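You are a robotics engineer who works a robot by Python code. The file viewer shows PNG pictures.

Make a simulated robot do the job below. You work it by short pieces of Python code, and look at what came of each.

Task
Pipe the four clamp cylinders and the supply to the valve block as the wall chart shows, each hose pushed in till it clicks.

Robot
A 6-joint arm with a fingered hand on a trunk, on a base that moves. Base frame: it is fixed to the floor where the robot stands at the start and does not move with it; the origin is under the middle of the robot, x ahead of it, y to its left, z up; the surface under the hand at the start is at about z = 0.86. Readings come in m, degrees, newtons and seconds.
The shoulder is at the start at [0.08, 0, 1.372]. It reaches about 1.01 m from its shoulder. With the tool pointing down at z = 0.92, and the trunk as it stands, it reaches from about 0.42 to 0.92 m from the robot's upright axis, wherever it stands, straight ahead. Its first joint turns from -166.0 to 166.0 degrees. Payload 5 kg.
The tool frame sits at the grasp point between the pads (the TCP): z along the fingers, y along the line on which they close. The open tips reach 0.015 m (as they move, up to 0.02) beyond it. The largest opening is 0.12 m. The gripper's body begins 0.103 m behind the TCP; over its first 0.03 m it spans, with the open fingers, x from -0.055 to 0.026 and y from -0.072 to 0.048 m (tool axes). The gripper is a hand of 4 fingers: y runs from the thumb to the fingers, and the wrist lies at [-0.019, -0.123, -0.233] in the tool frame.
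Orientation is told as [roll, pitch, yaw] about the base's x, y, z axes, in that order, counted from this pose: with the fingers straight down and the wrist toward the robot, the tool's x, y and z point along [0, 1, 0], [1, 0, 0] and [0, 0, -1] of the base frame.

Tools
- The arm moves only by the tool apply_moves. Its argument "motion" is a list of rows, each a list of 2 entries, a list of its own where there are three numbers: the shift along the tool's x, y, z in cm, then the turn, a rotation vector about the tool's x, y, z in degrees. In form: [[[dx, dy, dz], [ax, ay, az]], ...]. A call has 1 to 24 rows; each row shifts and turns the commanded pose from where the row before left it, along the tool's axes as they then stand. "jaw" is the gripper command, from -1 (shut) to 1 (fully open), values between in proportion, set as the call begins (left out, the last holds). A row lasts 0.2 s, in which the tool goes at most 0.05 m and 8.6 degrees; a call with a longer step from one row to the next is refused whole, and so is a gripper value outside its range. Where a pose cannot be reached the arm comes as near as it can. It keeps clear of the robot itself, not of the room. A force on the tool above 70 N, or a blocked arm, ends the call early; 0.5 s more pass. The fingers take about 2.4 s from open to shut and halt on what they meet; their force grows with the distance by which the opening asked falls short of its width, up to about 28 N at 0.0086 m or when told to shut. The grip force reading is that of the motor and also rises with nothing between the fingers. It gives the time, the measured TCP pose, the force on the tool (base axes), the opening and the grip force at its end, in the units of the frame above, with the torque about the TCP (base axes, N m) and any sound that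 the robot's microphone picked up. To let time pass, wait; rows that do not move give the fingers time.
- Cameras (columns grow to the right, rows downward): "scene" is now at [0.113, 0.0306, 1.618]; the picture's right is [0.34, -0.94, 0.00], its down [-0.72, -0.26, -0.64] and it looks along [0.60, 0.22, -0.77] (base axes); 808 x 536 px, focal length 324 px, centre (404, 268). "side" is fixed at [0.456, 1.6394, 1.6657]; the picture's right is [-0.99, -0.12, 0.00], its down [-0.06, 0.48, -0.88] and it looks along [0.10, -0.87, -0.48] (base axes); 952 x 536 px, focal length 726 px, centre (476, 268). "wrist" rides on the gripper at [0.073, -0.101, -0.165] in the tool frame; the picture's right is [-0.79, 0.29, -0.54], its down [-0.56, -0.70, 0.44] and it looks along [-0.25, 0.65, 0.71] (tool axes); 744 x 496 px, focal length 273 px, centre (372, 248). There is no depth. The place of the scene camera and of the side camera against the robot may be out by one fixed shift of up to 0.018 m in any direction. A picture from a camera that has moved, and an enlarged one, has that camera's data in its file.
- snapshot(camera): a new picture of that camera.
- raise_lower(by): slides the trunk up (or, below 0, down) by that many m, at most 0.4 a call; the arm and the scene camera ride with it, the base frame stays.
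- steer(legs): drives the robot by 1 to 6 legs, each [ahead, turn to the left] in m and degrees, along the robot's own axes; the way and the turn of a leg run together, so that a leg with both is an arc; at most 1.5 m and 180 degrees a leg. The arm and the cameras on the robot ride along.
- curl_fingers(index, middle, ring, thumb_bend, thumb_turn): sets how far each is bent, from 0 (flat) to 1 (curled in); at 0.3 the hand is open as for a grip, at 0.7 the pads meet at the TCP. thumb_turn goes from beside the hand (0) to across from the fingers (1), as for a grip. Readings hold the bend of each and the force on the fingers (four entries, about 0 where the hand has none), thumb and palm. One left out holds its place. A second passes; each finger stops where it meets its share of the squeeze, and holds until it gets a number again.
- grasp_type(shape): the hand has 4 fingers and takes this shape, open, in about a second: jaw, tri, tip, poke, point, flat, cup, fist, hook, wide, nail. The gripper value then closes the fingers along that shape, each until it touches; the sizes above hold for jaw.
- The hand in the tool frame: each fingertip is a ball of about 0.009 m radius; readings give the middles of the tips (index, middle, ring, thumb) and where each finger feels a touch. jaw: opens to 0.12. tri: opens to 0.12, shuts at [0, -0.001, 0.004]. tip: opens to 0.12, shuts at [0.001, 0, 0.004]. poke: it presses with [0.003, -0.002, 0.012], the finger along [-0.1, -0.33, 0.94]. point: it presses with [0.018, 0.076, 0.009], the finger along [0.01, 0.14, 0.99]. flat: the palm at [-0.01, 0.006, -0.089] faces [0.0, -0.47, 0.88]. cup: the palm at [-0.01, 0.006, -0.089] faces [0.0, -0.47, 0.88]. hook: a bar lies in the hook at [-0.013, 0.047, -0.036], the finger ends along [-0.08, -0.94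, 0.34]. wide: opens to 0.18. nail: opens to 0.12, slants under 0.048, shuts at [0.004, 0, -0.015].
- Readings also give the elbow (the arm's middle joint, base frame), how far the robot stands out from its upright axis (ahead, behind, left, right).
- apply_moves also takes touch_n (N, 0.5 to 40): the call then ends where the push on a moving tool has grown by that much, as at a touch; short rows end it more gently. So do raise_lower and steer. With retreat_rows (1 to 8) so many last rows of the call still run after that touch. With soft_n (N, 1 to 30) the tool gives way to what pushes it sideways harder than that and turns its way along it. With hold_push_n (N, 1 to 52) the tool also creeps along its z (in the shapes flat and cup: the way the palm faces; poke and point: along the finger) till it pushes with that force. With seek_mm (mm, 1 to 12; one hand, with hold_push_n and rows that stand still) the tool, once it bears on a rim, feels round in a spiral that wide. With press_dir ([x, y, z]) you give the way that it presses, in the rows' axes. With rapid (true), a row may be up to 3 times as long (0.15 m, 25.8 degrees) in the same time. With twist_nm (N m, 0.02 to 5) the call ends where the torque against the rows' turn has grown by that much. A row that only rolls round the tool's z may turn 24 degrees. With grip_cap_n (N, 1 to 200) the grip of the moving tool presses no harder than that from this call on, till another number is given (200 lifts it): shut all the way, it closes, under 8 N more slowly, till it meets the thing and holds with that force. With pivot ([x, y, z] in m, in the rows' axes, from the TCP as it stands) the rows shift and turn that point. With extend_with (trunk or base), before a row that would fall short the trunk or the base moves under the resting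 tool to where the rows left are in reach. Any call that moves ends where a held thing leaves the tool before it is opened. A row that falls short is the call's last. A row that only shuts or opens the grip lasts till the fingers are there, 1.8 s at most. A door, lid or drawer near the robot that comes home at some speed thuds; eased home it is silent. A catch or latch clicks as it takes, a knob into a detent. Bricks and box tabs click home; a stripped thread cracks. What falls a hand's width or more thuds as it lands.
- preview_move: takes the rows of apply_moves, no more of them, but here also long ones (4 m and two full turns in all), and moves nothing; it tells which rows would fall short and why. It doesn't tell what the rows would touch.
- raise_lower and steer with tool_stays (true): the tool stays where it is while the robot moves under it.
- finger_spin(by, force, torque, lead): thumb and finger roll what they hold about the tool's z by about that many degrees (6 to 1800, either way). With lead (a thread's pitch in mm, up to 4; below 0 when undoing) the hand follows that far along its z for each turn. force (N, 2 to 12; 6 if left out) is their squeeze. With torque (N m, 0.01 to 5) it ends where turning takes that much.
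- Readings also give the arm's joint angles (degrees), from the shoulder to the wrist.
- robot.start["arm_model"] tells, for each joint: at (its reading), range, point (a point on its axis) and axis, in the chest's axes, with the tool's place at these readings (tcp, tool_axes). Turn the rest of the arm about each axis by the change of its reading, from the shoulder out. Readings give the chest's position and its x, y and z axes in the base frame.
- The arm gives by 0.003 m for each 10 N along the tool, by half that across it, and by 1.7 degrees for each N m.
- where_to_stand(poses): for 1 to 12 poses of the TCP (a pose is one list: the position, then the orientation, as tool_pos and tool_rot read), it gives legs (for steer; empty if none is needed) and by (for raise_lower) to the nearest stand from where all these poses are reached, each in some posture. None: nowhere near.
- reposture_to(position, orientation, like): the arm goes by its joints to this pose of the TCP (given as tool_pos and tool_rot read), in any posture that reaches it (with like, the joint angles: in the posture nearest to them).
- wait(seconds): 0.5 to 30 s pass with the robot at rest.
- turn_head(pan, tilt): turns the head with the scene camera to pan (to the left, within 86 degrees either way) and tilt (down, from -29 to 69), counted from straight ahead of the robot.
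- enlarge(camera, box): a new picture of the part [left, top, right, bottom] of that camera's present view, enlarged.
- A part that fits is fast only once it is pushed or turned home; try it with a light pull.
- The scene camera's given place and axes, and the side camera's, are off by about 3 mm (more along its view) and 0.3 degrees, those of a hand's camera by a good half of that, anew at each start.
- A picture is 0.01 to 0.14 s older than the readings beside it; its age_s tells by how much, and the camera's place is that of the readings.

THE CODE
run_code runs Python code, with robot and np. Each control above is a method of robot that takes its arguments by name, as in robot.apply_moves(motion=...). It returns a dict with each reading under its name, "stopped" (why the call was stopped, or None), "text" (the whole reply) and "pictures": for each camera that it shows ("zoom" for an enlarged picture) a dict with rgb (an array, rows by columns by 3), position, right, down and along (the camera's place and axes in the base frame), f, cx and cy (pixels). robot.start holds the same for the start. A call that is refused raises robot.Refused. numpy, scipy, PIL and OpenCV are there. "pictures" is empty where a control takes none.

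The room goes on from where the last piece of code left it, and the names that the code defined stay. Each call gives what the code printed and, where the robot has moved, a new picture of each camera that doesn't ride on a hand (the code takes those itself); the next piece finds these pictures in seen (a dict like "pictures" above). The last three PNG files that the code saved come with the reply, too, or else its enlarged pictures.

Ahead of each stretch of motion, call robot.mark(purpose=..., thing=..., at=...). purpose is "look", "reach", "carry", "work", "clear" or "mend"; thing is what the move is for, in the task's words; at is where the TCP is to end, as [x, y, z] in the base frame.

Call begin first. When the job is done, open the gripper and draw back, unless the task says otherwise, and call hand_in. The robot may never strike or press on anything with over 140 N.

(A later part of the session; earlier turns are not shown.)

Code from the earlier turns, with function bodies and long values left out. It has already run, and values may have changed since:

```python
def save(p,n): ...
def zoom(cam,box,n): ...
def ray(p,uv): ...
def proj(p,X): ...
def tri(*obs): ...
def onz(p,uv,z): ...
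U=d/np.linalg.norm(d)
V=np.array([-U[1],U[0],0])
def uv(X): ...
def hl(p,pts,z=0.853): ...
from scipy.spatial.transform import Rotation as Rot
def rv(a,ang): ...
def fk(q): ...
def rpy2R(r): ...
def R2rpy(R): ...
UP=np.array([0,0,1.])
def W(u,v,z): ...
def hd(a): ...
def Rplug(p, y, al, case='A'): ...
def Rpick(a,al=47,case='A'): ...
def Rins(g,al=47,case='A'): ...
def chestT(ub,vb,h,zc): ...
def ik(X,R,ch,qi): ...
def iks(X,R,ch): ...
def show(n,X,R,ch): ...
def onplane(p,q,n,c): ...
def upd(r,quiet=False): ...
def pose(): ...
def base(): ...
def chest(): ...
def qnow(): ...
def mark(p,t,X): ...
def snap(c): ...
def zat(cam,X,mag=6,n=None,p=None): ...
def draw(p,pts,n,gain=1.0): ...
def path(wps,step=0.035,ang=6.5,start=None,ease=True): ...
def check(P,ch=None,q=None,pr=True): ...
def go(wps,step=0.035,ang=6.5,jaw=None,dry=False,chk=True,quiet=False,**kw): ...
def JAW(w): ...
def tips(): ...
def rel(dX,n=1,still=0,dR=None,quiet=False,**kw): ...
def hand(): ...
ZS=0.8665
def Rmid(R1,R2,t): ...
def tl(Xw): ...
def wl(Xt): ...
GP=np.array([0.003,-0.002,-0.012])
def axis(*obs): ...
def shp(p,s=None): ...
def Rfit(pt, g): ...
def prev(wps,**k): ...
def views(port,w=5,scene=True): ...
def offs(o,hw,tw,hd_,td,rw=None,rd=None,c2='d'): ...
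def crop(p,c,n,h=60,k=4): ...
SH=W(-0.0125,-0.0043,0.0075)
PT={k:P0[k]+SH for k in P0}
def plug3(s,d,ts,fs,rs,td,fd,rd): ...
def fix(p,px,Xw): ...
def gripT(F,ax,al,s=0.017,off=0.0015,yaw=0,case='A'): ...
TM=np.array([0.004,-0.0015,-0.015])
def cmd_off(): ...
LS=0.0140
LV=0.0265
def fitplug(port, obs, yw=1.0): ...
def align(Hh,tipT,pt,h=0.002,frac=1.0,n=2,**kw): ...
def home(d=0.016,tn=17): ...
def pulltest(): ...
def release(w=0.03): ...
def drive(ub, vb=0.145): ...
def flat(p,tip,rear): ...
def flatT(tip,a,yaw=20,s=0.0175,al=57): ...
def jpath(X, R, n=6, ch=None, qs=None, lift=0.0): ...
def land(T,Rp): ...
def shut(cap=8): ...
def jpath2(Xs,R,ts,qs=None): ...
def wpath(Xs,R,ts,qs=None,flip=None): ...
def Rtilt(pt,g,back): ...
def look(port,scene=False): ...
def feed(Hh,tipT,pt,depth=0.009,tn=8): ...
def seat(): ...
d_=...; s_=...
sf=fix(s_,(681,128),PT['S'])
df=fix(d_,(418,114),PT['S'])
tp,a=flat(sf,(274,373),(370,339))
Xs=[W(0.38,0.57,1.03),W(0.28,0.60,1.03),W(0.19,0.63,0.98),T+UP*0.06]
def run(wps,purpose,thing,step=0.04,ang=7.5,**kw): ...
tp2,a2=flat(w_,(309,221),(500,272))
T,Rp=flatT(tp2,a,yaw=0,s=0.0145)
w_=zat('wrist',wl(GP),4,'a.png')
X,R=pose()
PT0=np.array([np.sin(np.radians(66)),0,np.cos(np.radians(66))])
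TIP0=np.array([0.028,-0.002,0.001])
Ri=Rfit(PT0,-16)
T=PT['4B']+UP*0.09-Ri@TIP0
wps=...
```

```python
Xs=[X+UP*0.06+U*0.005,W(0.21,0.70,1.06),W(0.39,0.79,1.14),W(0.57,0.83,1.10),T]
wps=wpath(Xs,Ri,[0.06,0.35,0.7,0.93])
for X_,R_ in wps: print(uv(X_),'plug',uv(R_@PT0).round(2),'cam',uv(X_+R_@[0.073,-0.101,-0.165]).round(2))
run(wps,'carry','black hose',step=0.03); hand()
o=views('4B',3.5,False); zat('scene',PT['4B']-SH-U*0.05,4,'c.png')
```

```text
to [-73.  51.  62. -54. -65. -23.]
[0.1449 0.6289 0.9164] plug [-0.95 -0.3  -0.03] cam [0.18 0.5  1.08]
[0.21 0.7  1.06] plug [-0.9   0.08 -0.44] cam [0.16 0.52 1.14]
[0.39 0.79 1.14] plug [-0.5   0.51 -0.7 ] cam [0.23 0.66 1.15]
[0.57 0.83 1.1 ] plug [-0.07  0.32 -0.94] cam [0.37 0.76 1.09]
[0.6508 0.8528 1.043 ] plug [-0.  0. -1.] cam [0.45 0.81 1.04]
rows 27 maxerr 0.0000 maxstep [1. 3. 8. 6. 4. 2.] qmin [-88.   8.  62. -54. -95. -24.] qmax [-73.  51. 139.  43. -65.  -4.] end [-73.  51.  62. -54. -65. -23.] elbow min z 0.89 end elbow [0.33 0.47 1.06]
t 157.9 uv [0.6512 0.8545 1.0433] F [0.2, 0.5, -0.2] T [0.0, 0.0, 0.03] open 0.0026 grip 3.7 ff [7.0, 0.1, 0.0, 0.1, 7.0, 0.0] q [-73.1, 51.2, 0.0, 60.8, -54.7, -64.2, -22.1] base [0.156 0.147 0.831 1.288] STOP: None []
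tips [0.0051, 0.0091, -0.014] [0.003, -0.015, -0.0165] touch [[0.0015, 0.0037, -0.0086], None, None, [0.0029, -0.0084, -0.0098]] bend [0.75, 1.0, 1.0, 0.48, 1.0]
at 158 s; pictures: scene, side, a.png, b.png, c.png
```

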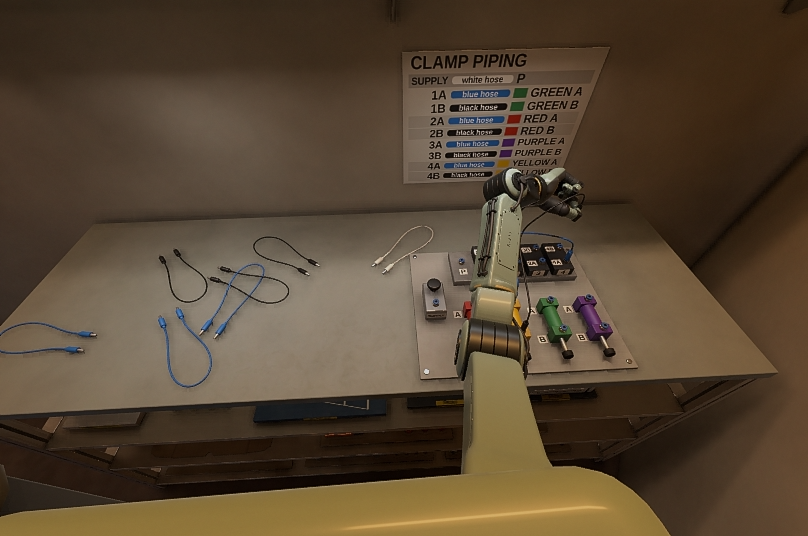

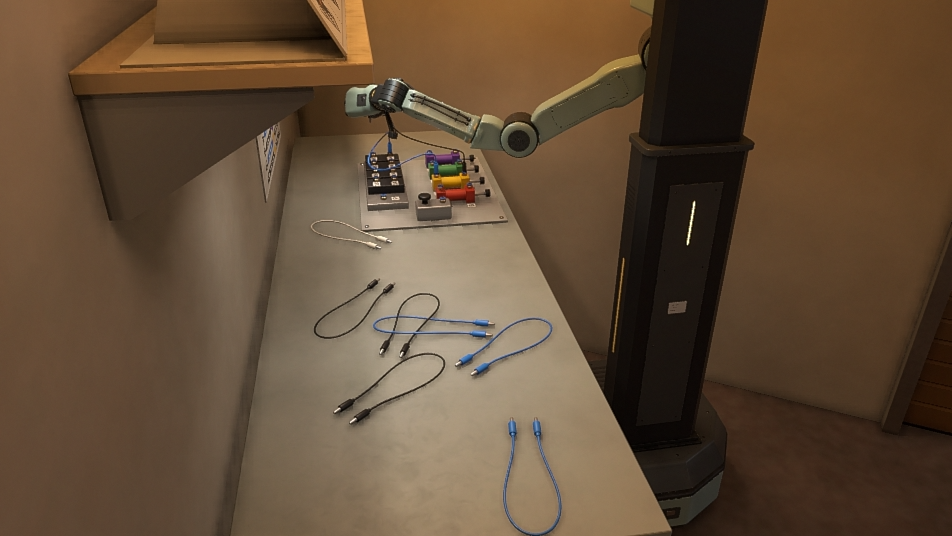

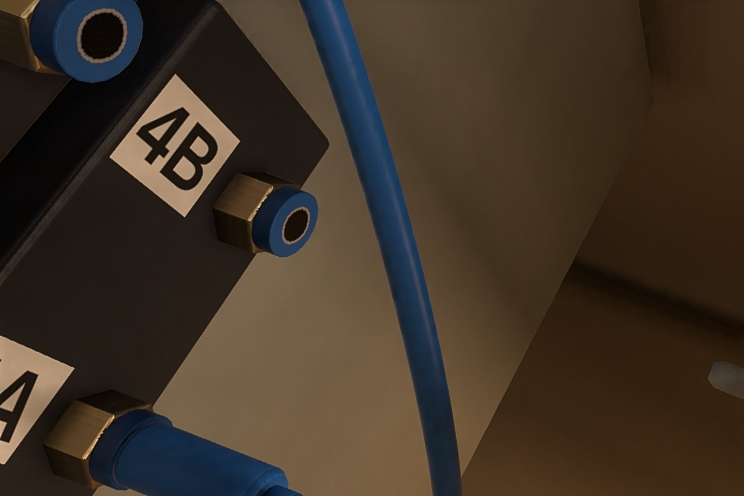

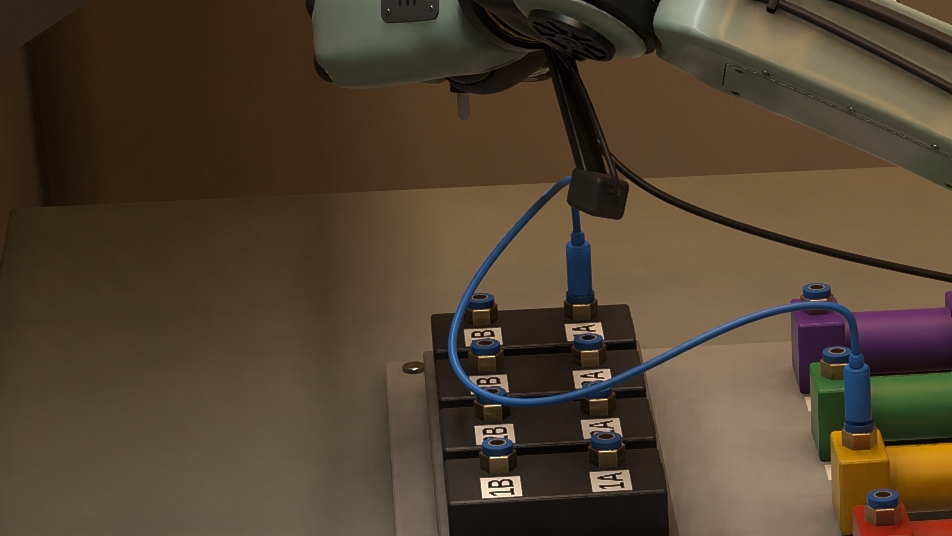

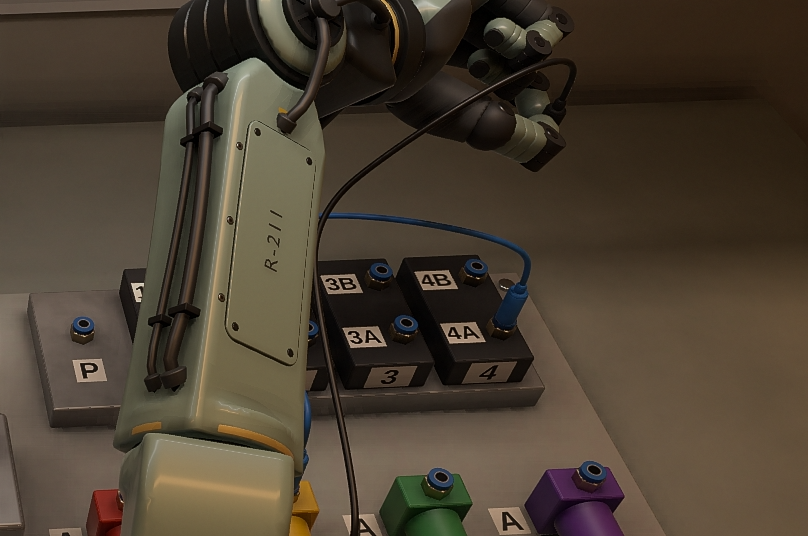

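```python
T=PT['4B']+UP*0.012-Ri@TIP0
wps=[(T+V*0.03+UP*0.05,Ri),(T+V*0.034+UP*0.008,Ri),(T+V*0.015+UP*0.002,Ri),(T,Ri)]
run(wps,'carry','black hose',step=0.012); hand()
o=views('4B',5,False); o['d']=zat('side',PT['4B']-SH-V*0.06,6,'b.png'); o['s']=zat('scene',PT['4B']-SH-U*0.04,6,'c.png')
```

```text
rows 12 maxerr 0.0000 maxstep [0. 3. 6. 2. 1. 3.] qmin [-74.  48.  39. -63. -64. -22.] qmax [-73.  56.  61. -55. -56.  -6.] end [-73.  48.  54. -59. -59. -13.] elbow min z 1.04 end elbow [0.33 0.46 1.04]
t 160.9 uv [0.6503 0.8496 0.9635] F [0.1, -0.8, -0.8] T [-0.01, 0.01, -0.02] open 0.0026 grip 3.5 ff [4.8, 0.1, 0.0, 0.1, 4.3, 0.1] q [-73.0, 47.3, 0.0, 55.4, -58.1, -58.8, -13.6] base [0.156 0.147 0.831 1.288] STOP: None []
tips [0.0061, 0.0091, -0.0138] [0.003, -0.015, -0.0165] touch [[0.002, 0.0029, -0.008], None, None, [0.0018, -0.008, -0.0098]] bend [0.75, 0.98, 1.0, 0.48, 1.0]
at 161 s; pictures: scene, side, a.png, b.png, c.png
```

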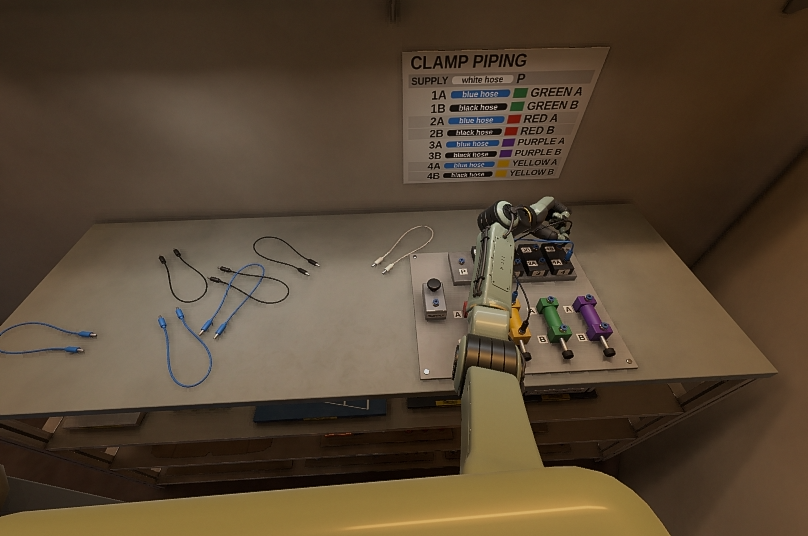

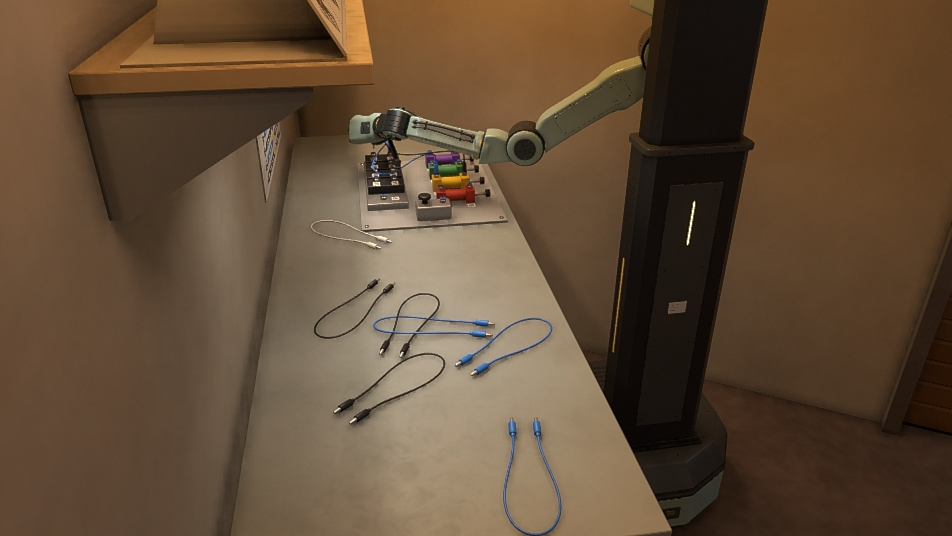

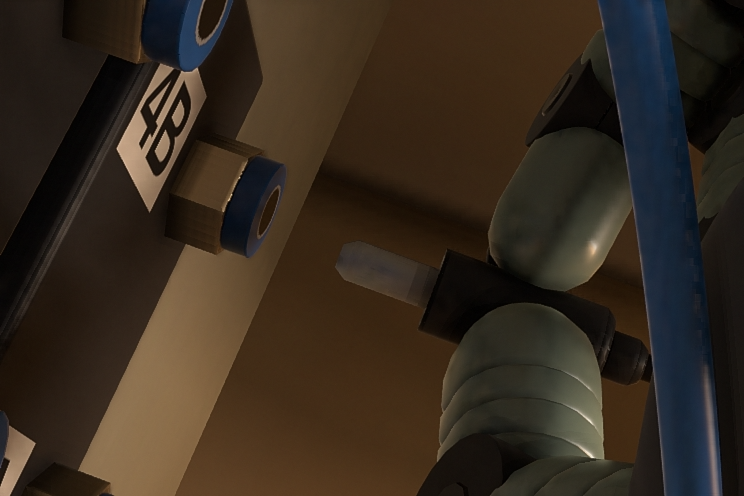

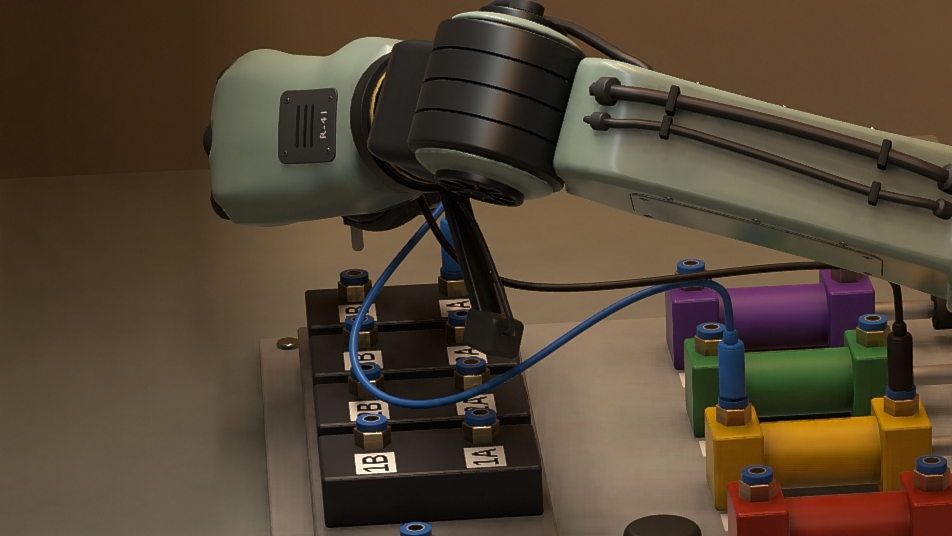

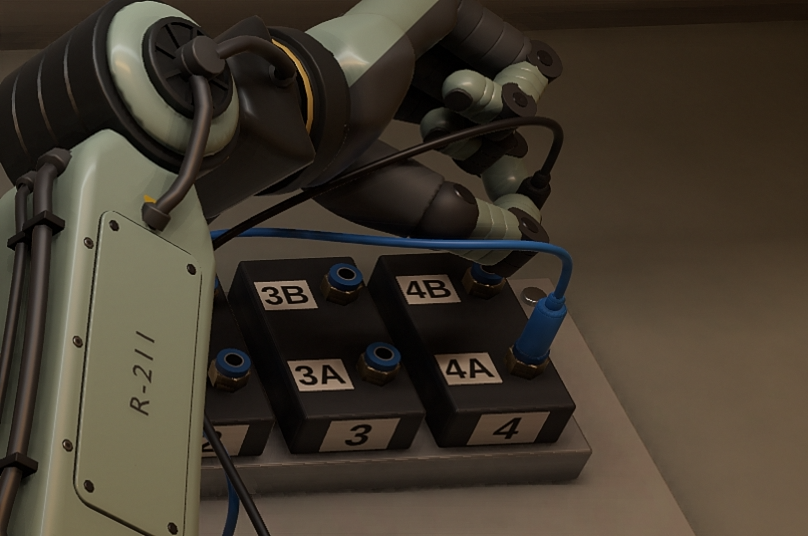

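```python
def pre(p,px,port): return shp(fix(p,px,PT[port]+W(0,-0.0008,-0.001)),-SH)   # fixed on a neighbouring port
Hh,tipT,pt=fitplug('4B',[(o['w'],0,(269,212),{0:(337,257),LS:(433,291),LS+LV+0.005:(648,368)}),(o['d'],1,(354,274),{0:(359,250)}),(pre(o['s'],(346,274),'3B'),1,None,{LS+LV+0.005:(542,178)})])
```

```text
tipT [ 0.0275 -0.0026 -0.0008] alpha 68.5 skew -1.5 sd [0.3 0.6 1.  1.6 0.9] chi 4.8 grip from front 0.0126 off 0.0051
hole [0.6401 0.8536 0.9266] map diff [-0.     -0.0002 -0.0004] hole-tip [ 0.0021  0.0033 -0.0122] axis [-0.0539 -0.0126 -0.9985]
at 161 s; pictures: none, as the robot has not moved
```

```python
X,R=pose(); D=Hh-X-R@tipT; mark('carry','black hose',X+D+UP*0.004)
rel(D+UP*0.004,2,grip_cap_n=200); hand()
o=look('4B')
```

```text
t 161.7 uv [0.65   0.8527 0.9558] F [0.6, 0.9, -0.1] T [-0.02, 0.0, -0.02] open 0.0013 grip 12.7 ff [12.3, 0.0, 0.0, 0.1, 11.9, 0.0] q [-73.0, 47.8, 0.0, 53.0, -59.2, -57.9, -11.7] base [0.156 0.147 0.831 1.288] STOP: None []
tips [0.0058, 0.0091, -0.0131] [0.003, -0.015, -0.0165] touch [[0.0029, 0.0026, -0.0071], None, None, [0.0035, -0.0073, -0.0079]] bend [0.75, 1.0, 1.0, 0.48, 1.0]
at 162 s; pictures: scene, side, a.png, b.png
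```

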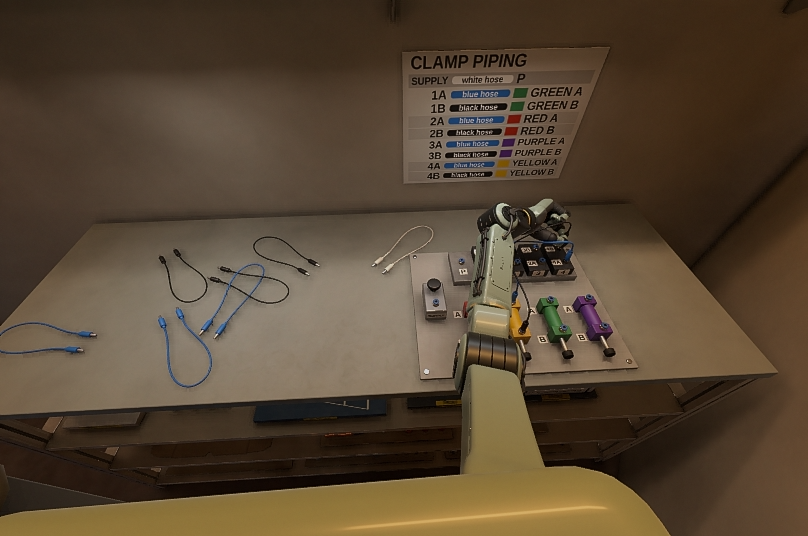

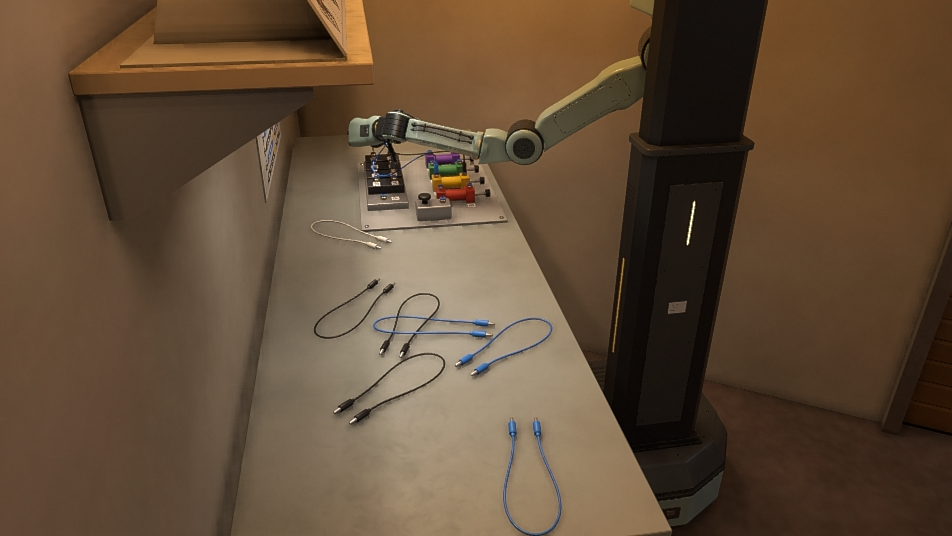

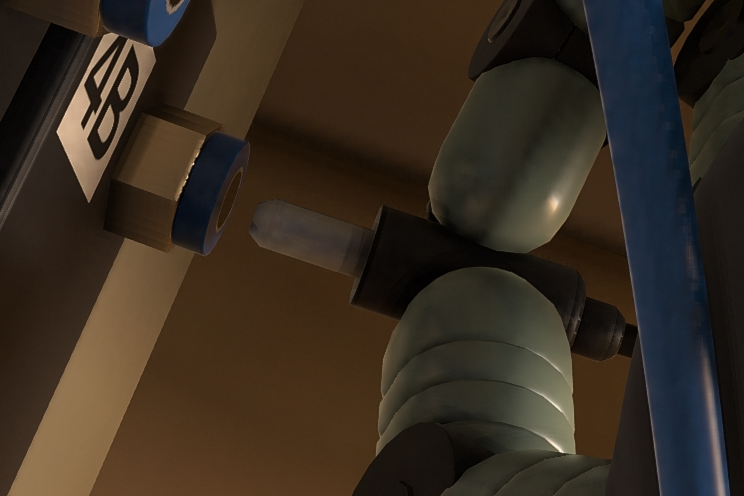

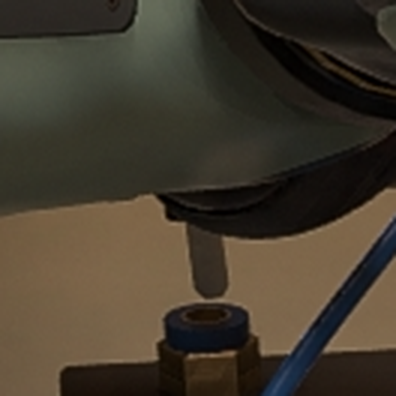

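```python
s_=zat('scene',PT['4B']-SH-U*0.04,6); s2=crop(s_,PT['4B']-SH+UP*0.04,'c.png',66,3)
sref=pre(s_,(346,274),'3B')
Hh,tipT,pt=fitplug('4B',[(o['w'],0,(229,199),{0:(251,219),LS:(369,257),LS+LV+0.005:(620,335)}),(o['d'],1,(207,314),{0:(211,296),0.011:(204,228)})])
mark('work','black hose',pose()[0]-UP*0.018)
feed(Hh,tipT,pt,0.007,7)
o=look('4B')
```

```text
tipT [ 0.0296 -0.0037  0.0021] alpha 67.4 skew -3.6 sd [0.3 0.6 1.1 2.6 1.5] chi 3.2 grip from front 0.0157 off 0.0060
hole [0.6398 0.8534 0.9242] map diff [-0.0004 -0.0004 -0.0028] hole-tip [ 0.0007  0.0015 -0.0038] axis [-0.0442 -0.0525 -0.9976]
t 164.3 uv [0.6506 0.8535 0.9461] F [-0.4, 0.0, 4.0] T [0.07, -0.02, -0.03] open 0.0001 grip 27.8 ff [25.0, 0.0, 0.0, 0.1, 23.4, 0.1] q [-73.0, 47.8, 0.0, 51.3, -60.1, -57.0, -9.9] base [0.156 0.147 0.831 1.288] STOP: None []
tips [0.0051, 0.009, -0.0134] [0.0021, -0.0141, -0.0158] touch [[0.0008, 0.0031, -0.0074], None, None, [0.0023, -0.0077, -0.0066]] bend [0.75, 1.0, 1.0, 0.48, 1.0]
at 164 s; pictures: scene, side, c.png, a.png, b.png
```

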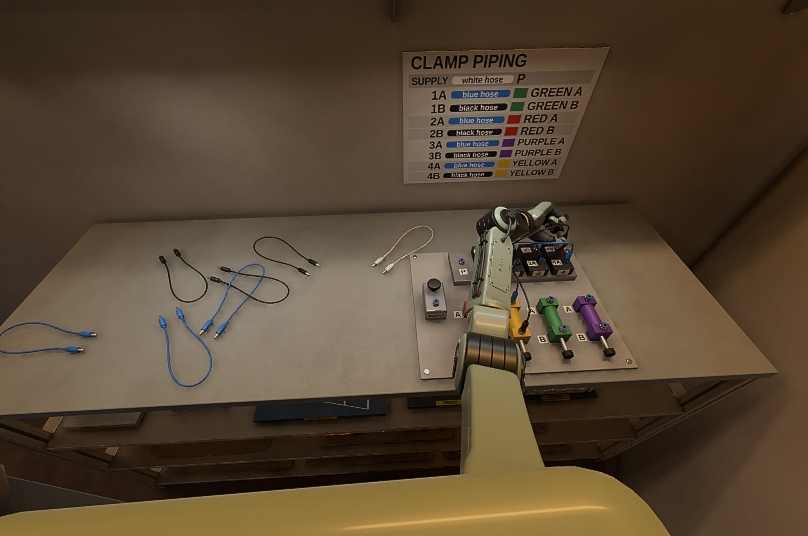

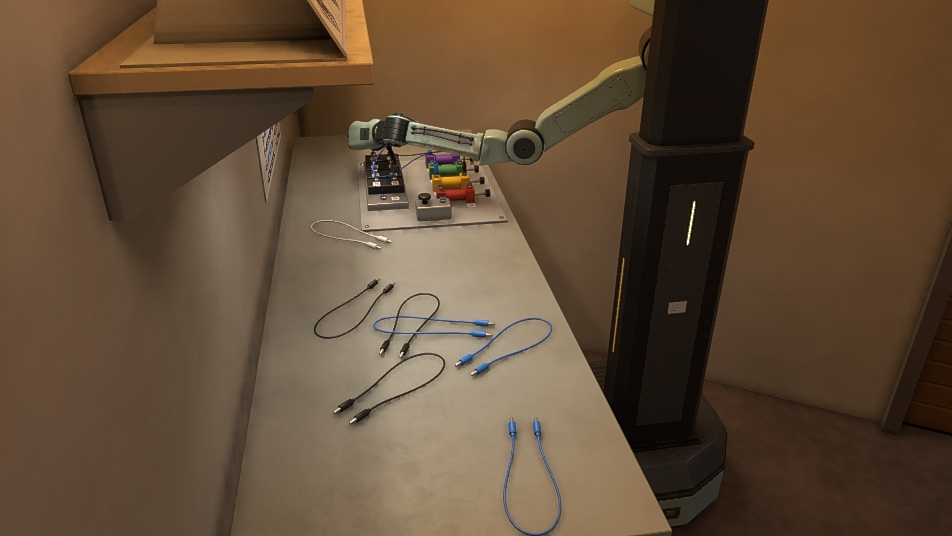

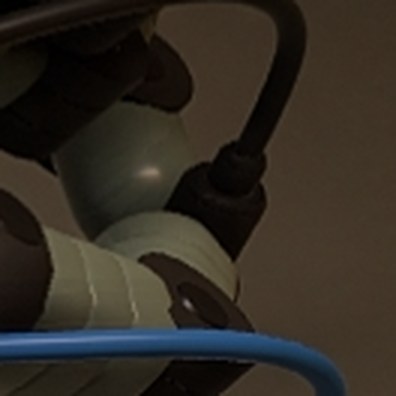

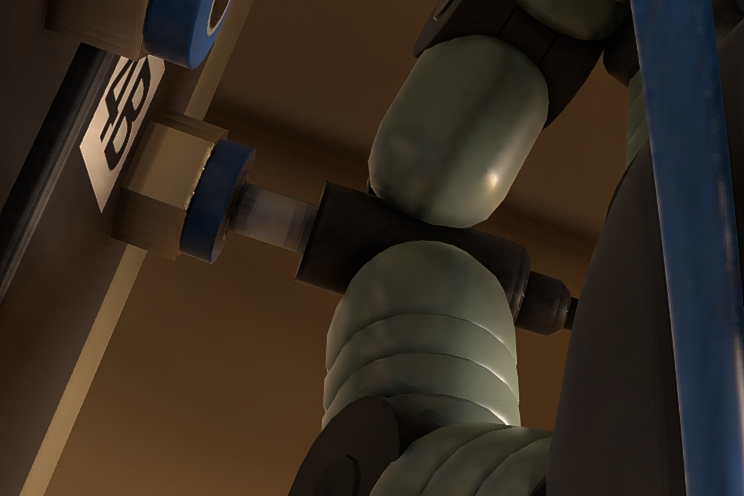

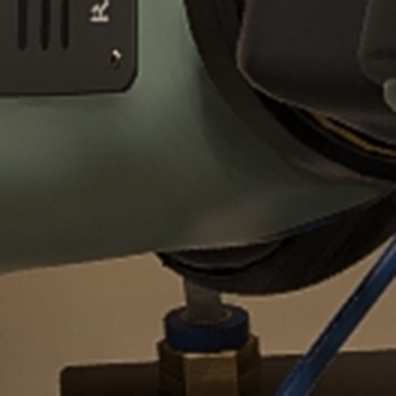

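```python
X,R=pose(); rel(-UP*0.005-V*0.0015,3,dR=R[:,1]*3,touch_n=10)
ok=seat(); o=views('4B',6,False)
```

```text
t 165.4 uv [0.6507 0.8525 0.943 ] F [-0.5, -0.1, 7.1] T [0.02, 0.03, 0.0] open 0.0001 grip 28.4 ff [27.9, 0.1, 0.1, 0.1, 26.9, 0.0] q [-72.6, 47.9, 0.0, 52.2, -56.9, -57.6, -10.6] base [0.156 0.147 0.831 1.288] STOP: None []
t 167.1 uv [0.649  0.853  0.9324] F [0.2, 1.3, 16.8] T [0.09, -0.06, 0.01] open 0.0001 grip 28.2 ff [31.2, 0.0, 0.0, 0.1, 28.4, 0.0] q [-72.6, 47.7, 0.0, 50.7, -58.0, -56.5, -8.6] base [0.156 0.147 0.831 1.288] STOP: None ['heard: snap']
tips [0.0051, 0.009, -0.0134] [0.0, -0.0138, -0.0159] touch [[0.0024, 0.003, -0.007], None, None, [-0.001, -0.0084, -0.0085]] bend [0.75, 1.0, 1.0, 0.48, 1.0]
t 168.0 uv [0.6494 0.8536 0.9351] F [-0.8, 3.3, -3.2] T [-0.04, -0.03, -0.02] open 0.0001 grip 28.2 ff [31.7, 0.0, 0.1, 0.0, 28.1, 0.0] q [-72.6, 47.5, 0.0, 51.9, -57.0, -57.3, -10.1] base [0.156 0.147 0.831 1.289] STOP: None []
holds True
at 168 s; pictures: scene, side, a.png, b.png
```

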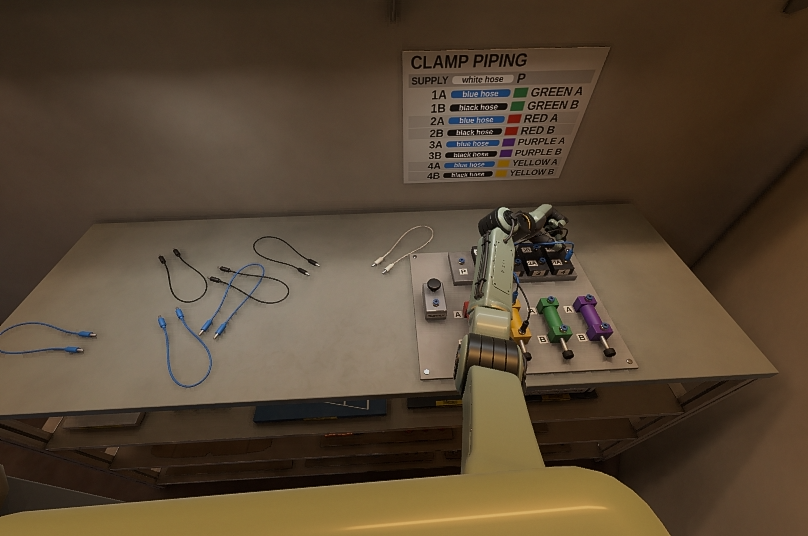

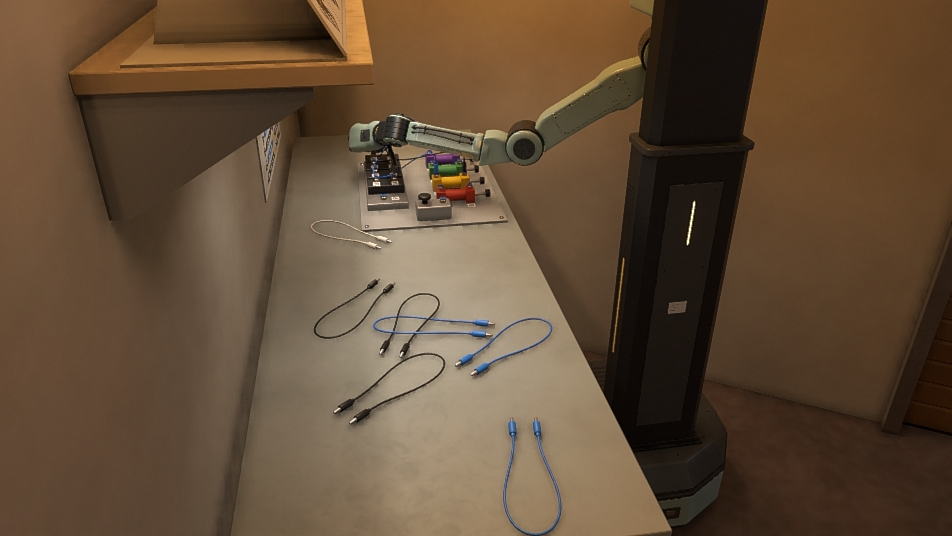

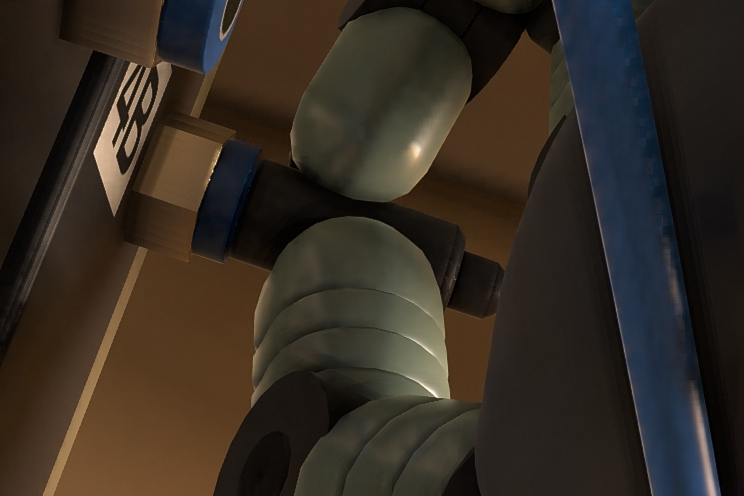

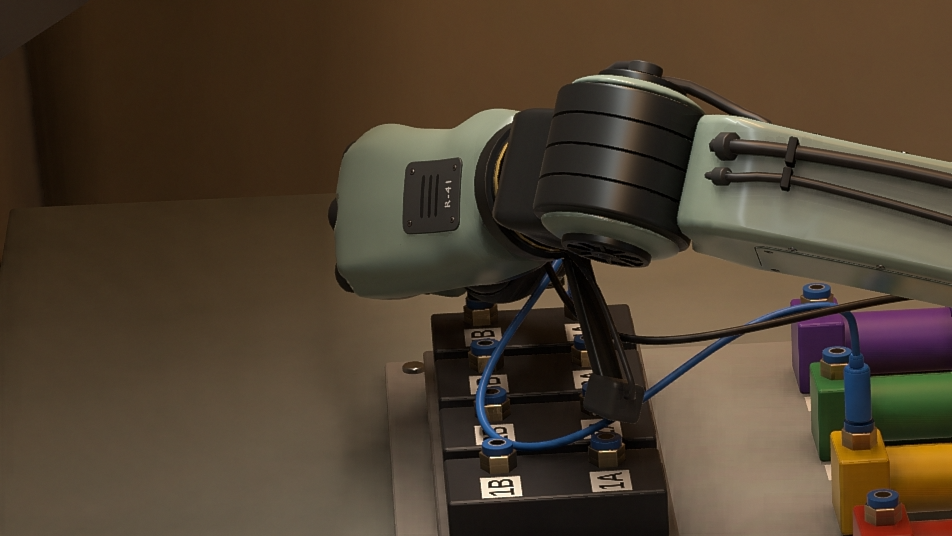

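```python
X,R=pose(); g=hd(-16); mark('clear','black hose',X-g*0.2+UP*0.1)
release(0.024); X,R=pose()
run([(X-g*0.025+UP*0.012,R),(X-g*0.12+UP*0.035,R),(X-g*0.17+UP*0.06-V*0.01,R),(X-g*0.22+UP*0.12-V*0.04,R)],'clear','black hose',step=0.025)
s_=zat('scene',W(0.52,0.76,0.95),4,'a.png'); d_=zat('side',W(0.55,0.75,0.95),5,'b.png')
```

```text
opened 0.018 [-0.4, -0.4, -0.7] 168.7
rows 13 maxerr 0.0000 maxstep [2. 1. 3. 1. 3. 2.] qmin [-91.  47.  52. -61. -81. -16.] qmax [-73.  51.  66. -57. -57.  -7.] end [-91.  51.  66. -61. -81. -16.] elbow min z 1.04 end elbow [0.22 0.49 1.06]
t 171.8 uv [0.4393 0.8731 1.0551] F [-0.1, -0.1, -0.1] T [0.0, -0.03, 0.01] open 0.0251 grip 0.1 ff [0.0, 0.0, 0.0, 0.0, 0.0, 0.0] q [-90.8, 50.8, 0.0, 65.8, -60.6, -81.0, -16.1] base [0.156 0.147 0.831 1.288] STOP: None []
at 172 s; pictures: scene, side, a.png, b.png
```

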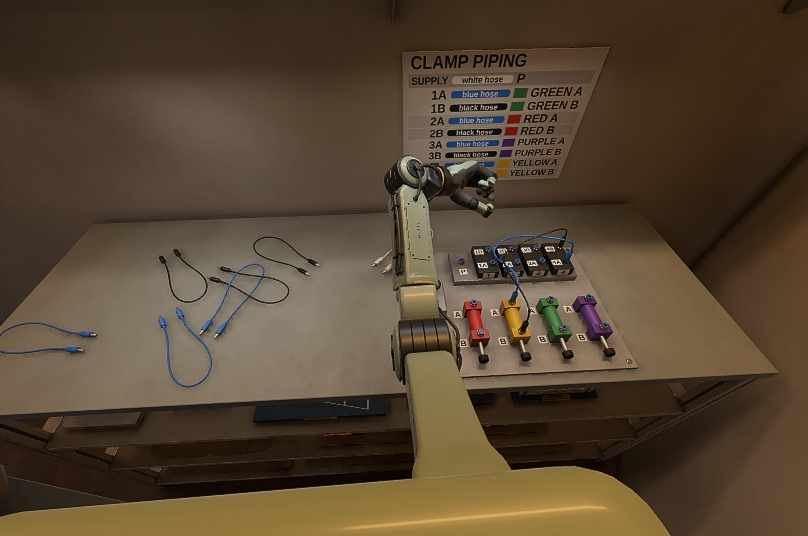

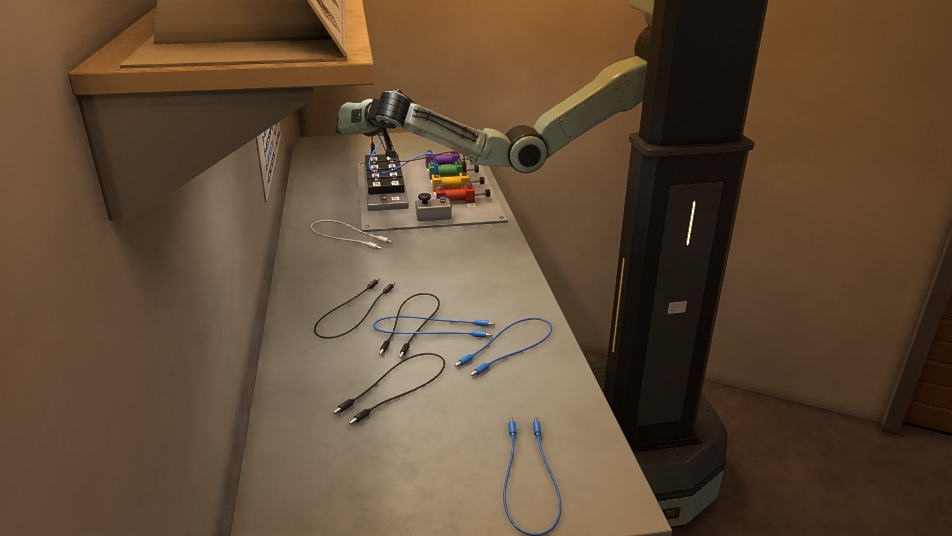

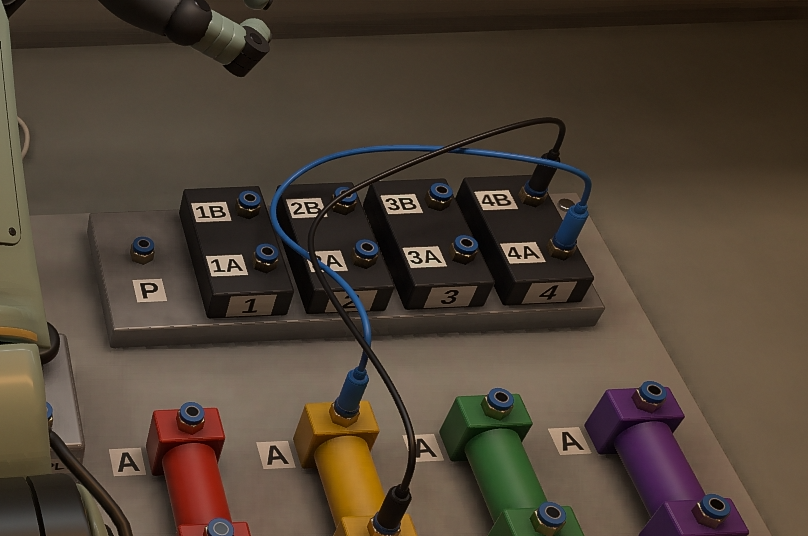

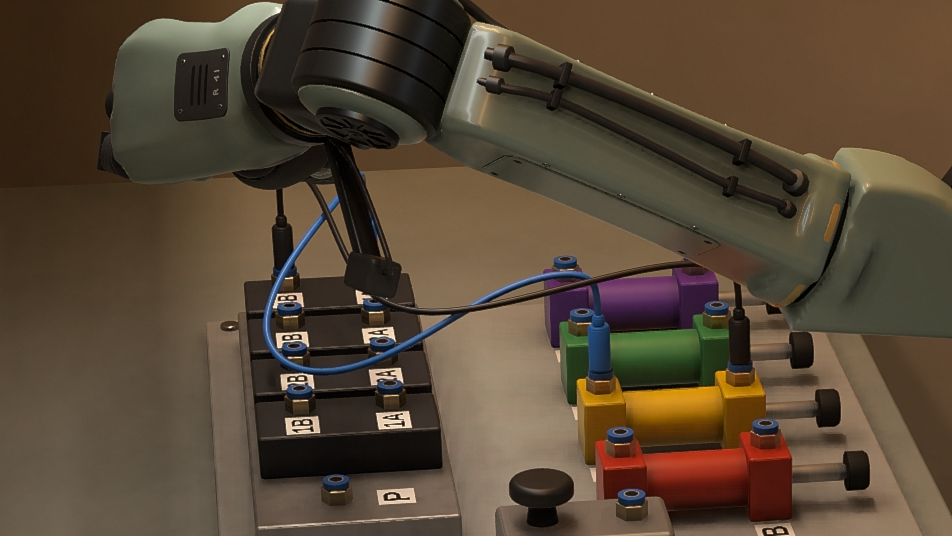

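```python
d2=zat('side',W(-0.35,0.72,0.86),6,'c.png')
mark('reach','blue hose',pose()[0]-U*0.41)
drive(-0.25)
upd(robot.raise_lower(by=0.16),True)
tp=W(-0.3609,0.7522,0.856)+SH*[1,1,0]; tp[2]=ZS; a=127.5
T,Rp=flatT(tp,a,yaw=20,s=0.013)
X,R=pose()
wps=wpath([X+(T-X)*0.4+UP*0.03,X+(T-X)*0.8+UP*0.07,T+UP*0.07],Rp,[0.4,0.85])+[(T+UP*0.035,Rp)]
run(wps,'reach','blue hose',jaw=JAW(0.027))
w_=zat('wrist',tp-hd(a)*0.015,4,'a.png')
```

```text
t 174.9 uv [0.0411 0.8654 1.055 ] F [-0.3, 0.2, -0.6] T [0.02, 0.04, -0.01] open 0.0251 grip 0.1 ff [0.0, 0.1, 0.1, 0.0, 0.0, 0.0] q [-90.8, 51.0, 0.0, 65.5, -60.7, -81.0, -15.9] base [-0.247  0.144  0.531  1.288] STOP: None []
to [-108.    8.   99.  -13.  -61.   64.]
rows 19 maxerr 0.0000 maxstep [3. 4. 6. 4. 4. 6.] qmin [-108.    7.   65.  -61.  -82.  -16.] qmax [-91.  51. 108. -13. -55.  65.] end [-108.    7.   94.  -14.  -55.   65.] elbow min z 1.05 end elbow [-0.2   0.23  1.05]
t 181.6 uv [-0.3592  0.7311  0.8897] F [0.8, 0.2, 0.4] T [-0.01, -0.02, 0.02] open 0.0267 grip 0.1 ff [0.0, 0.0, 0.1, 0.0, 0.0, 0.1] q [-108.0, 7.2, 0.0, 93.5, -14.0, -54.3, 65.7] base [-0.247  0.144  0.531  1.447] STOP: None []
at 182 s; pictures: scene, side, c.png, a.png
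```

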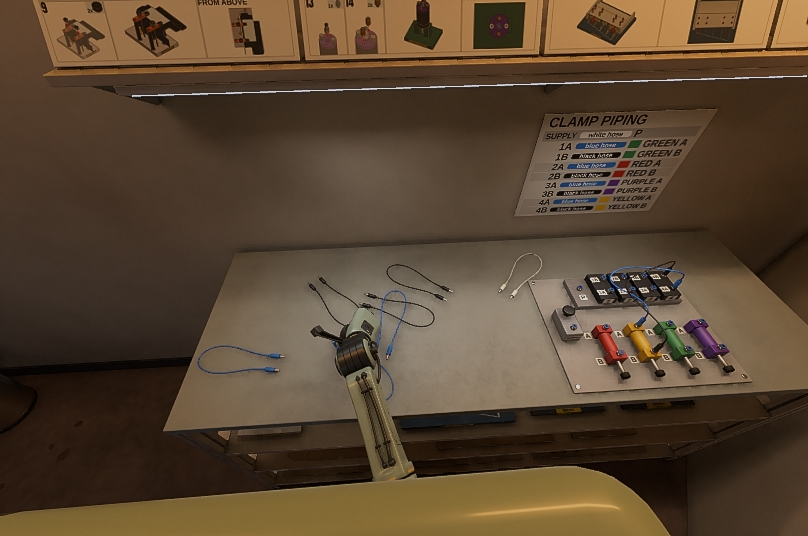

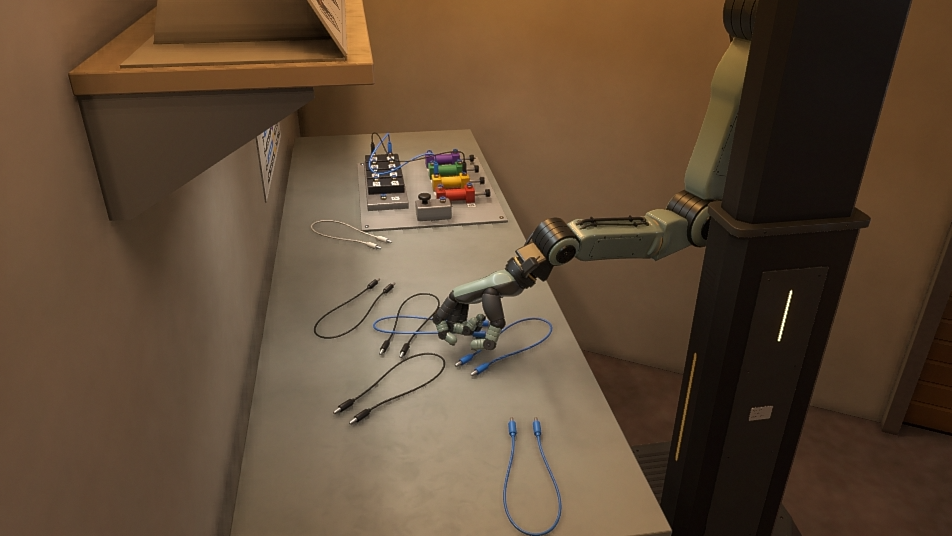

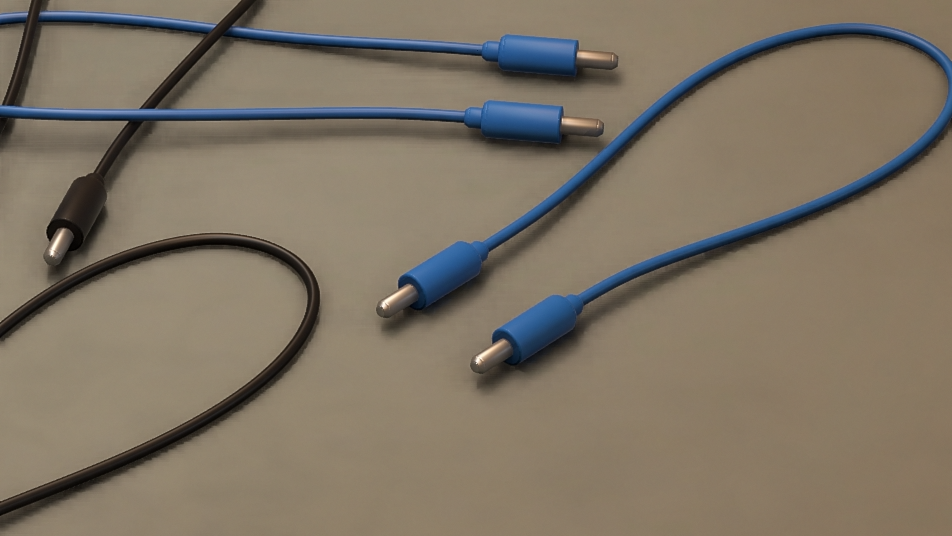

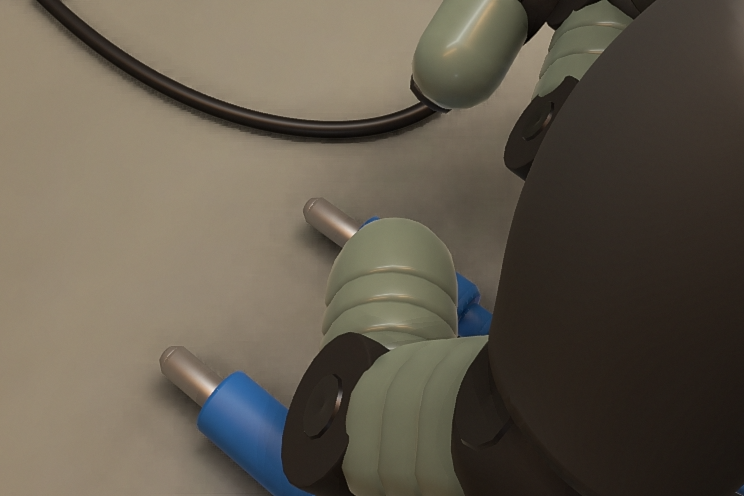

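```python
tp2,a2=flat(w_,(309,204),(466,306))
T,Rp=flatT(tp2,a,yaw=24,s=0.0135); mark('reach','blue hose',T)
land(T,Rp)
w_=zat('wrist',wl(GP),4,'a.png')
def shut2(cap=8,push=4.5):
    dn=(pose()[1].T@-UP).round(4).tolist()
    rel([0,0,0],1,jaw=JAW(0.009),grip_cap_n=3,hold_push_n=push,press_dir=dn,quiet=True); hand()
    rel([0,0,0],1,still=2,hold_push_n=push,press_dir=dn,quiet=True)
    rel([0,0,0],1,jaw=-1.0,grip_cap_n=cap,hold_push_n=push,press_dir=dn); hand(); print([uv(t) for t in tips()])
if min(t[2] for t in tips())<0.8725 and max(t[2] for t in tips())<0.8735:
    shut2(); w_=zat('wrist',wl(GP),4,'b.png')
```

```text
tip [-0.3744  0.7488  0.8665] len 0.0390 dir 129.5
t 184.3 uv [-0.3613  0.7303  0.8566] F [-0.4, 0.0, 2.9] T [-0.05, 0.06, -0.03] open 0.0274 grip 0.1 ff [0.0, 0.1, 0.7, 0.1, 0.5, 0.0] q [-106.5, 7.2, 0.0, 88.1, -9.6, -48.5, 60.2] base [-0.247  0.144  0.531  1.447] STOP: None []
tips [0.0036, 0.0234, -0.0146] [0.0031, -0.0238, -0.0168] touch [None, None, [-0.0439, 0.0302, -0.0332], [0.0054, -0.04, -0.0127]] bend [0.71, 0.93, 0.95, 0.48, 1.0]
[array([-0.3457,  0.7485,  0.8707]), array([-0.367 ,  0.7063,  0.8725])]
tips [0.0046, 0.011, -0.0151] [0.0022, -0.0167, -0.0171] touch [[0.0063, 0.0041, -0.0114], None, [-0.0436, 0.0255, -0.0344], [-0.0003, -0.0113, -0.0151]] bend [0.75, 0.97, 0.99, 0.48, 1.0]
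t 188.2 uv [-0.3622  0.7296  0.8542] F [-0.2, -0.1, 3.5] T [-0.07, 0.07, 0.01] open 0.0062 grip 7.6 ff [5.8, 0.0, 0.7, 0.0, 6.7, 0.0] q [-106.6, 7.3, 0.0, 87.9, -9.8, -48.3, 60.3] base [-0.247  0.144  0.531  1.447] STOP: None []
tips [0.0051, 0.0097, -0.0147] [0.0033, -0.0152, -0.0172] touch [[0.0055, 0.0029, -0.0114], None, [-0.0424, 0.024, -0.0338], [0.0006, -0.0101, -0.0156]] bend [0.75, 0.98, 1.0, 0.48, 1.0]
[array([-0.3544,  0.7364,  0.8693]), array([-0.3637,  0.7132,  0.8705])]
at 188 s; pictures: scene, side, a.png, b.png
```

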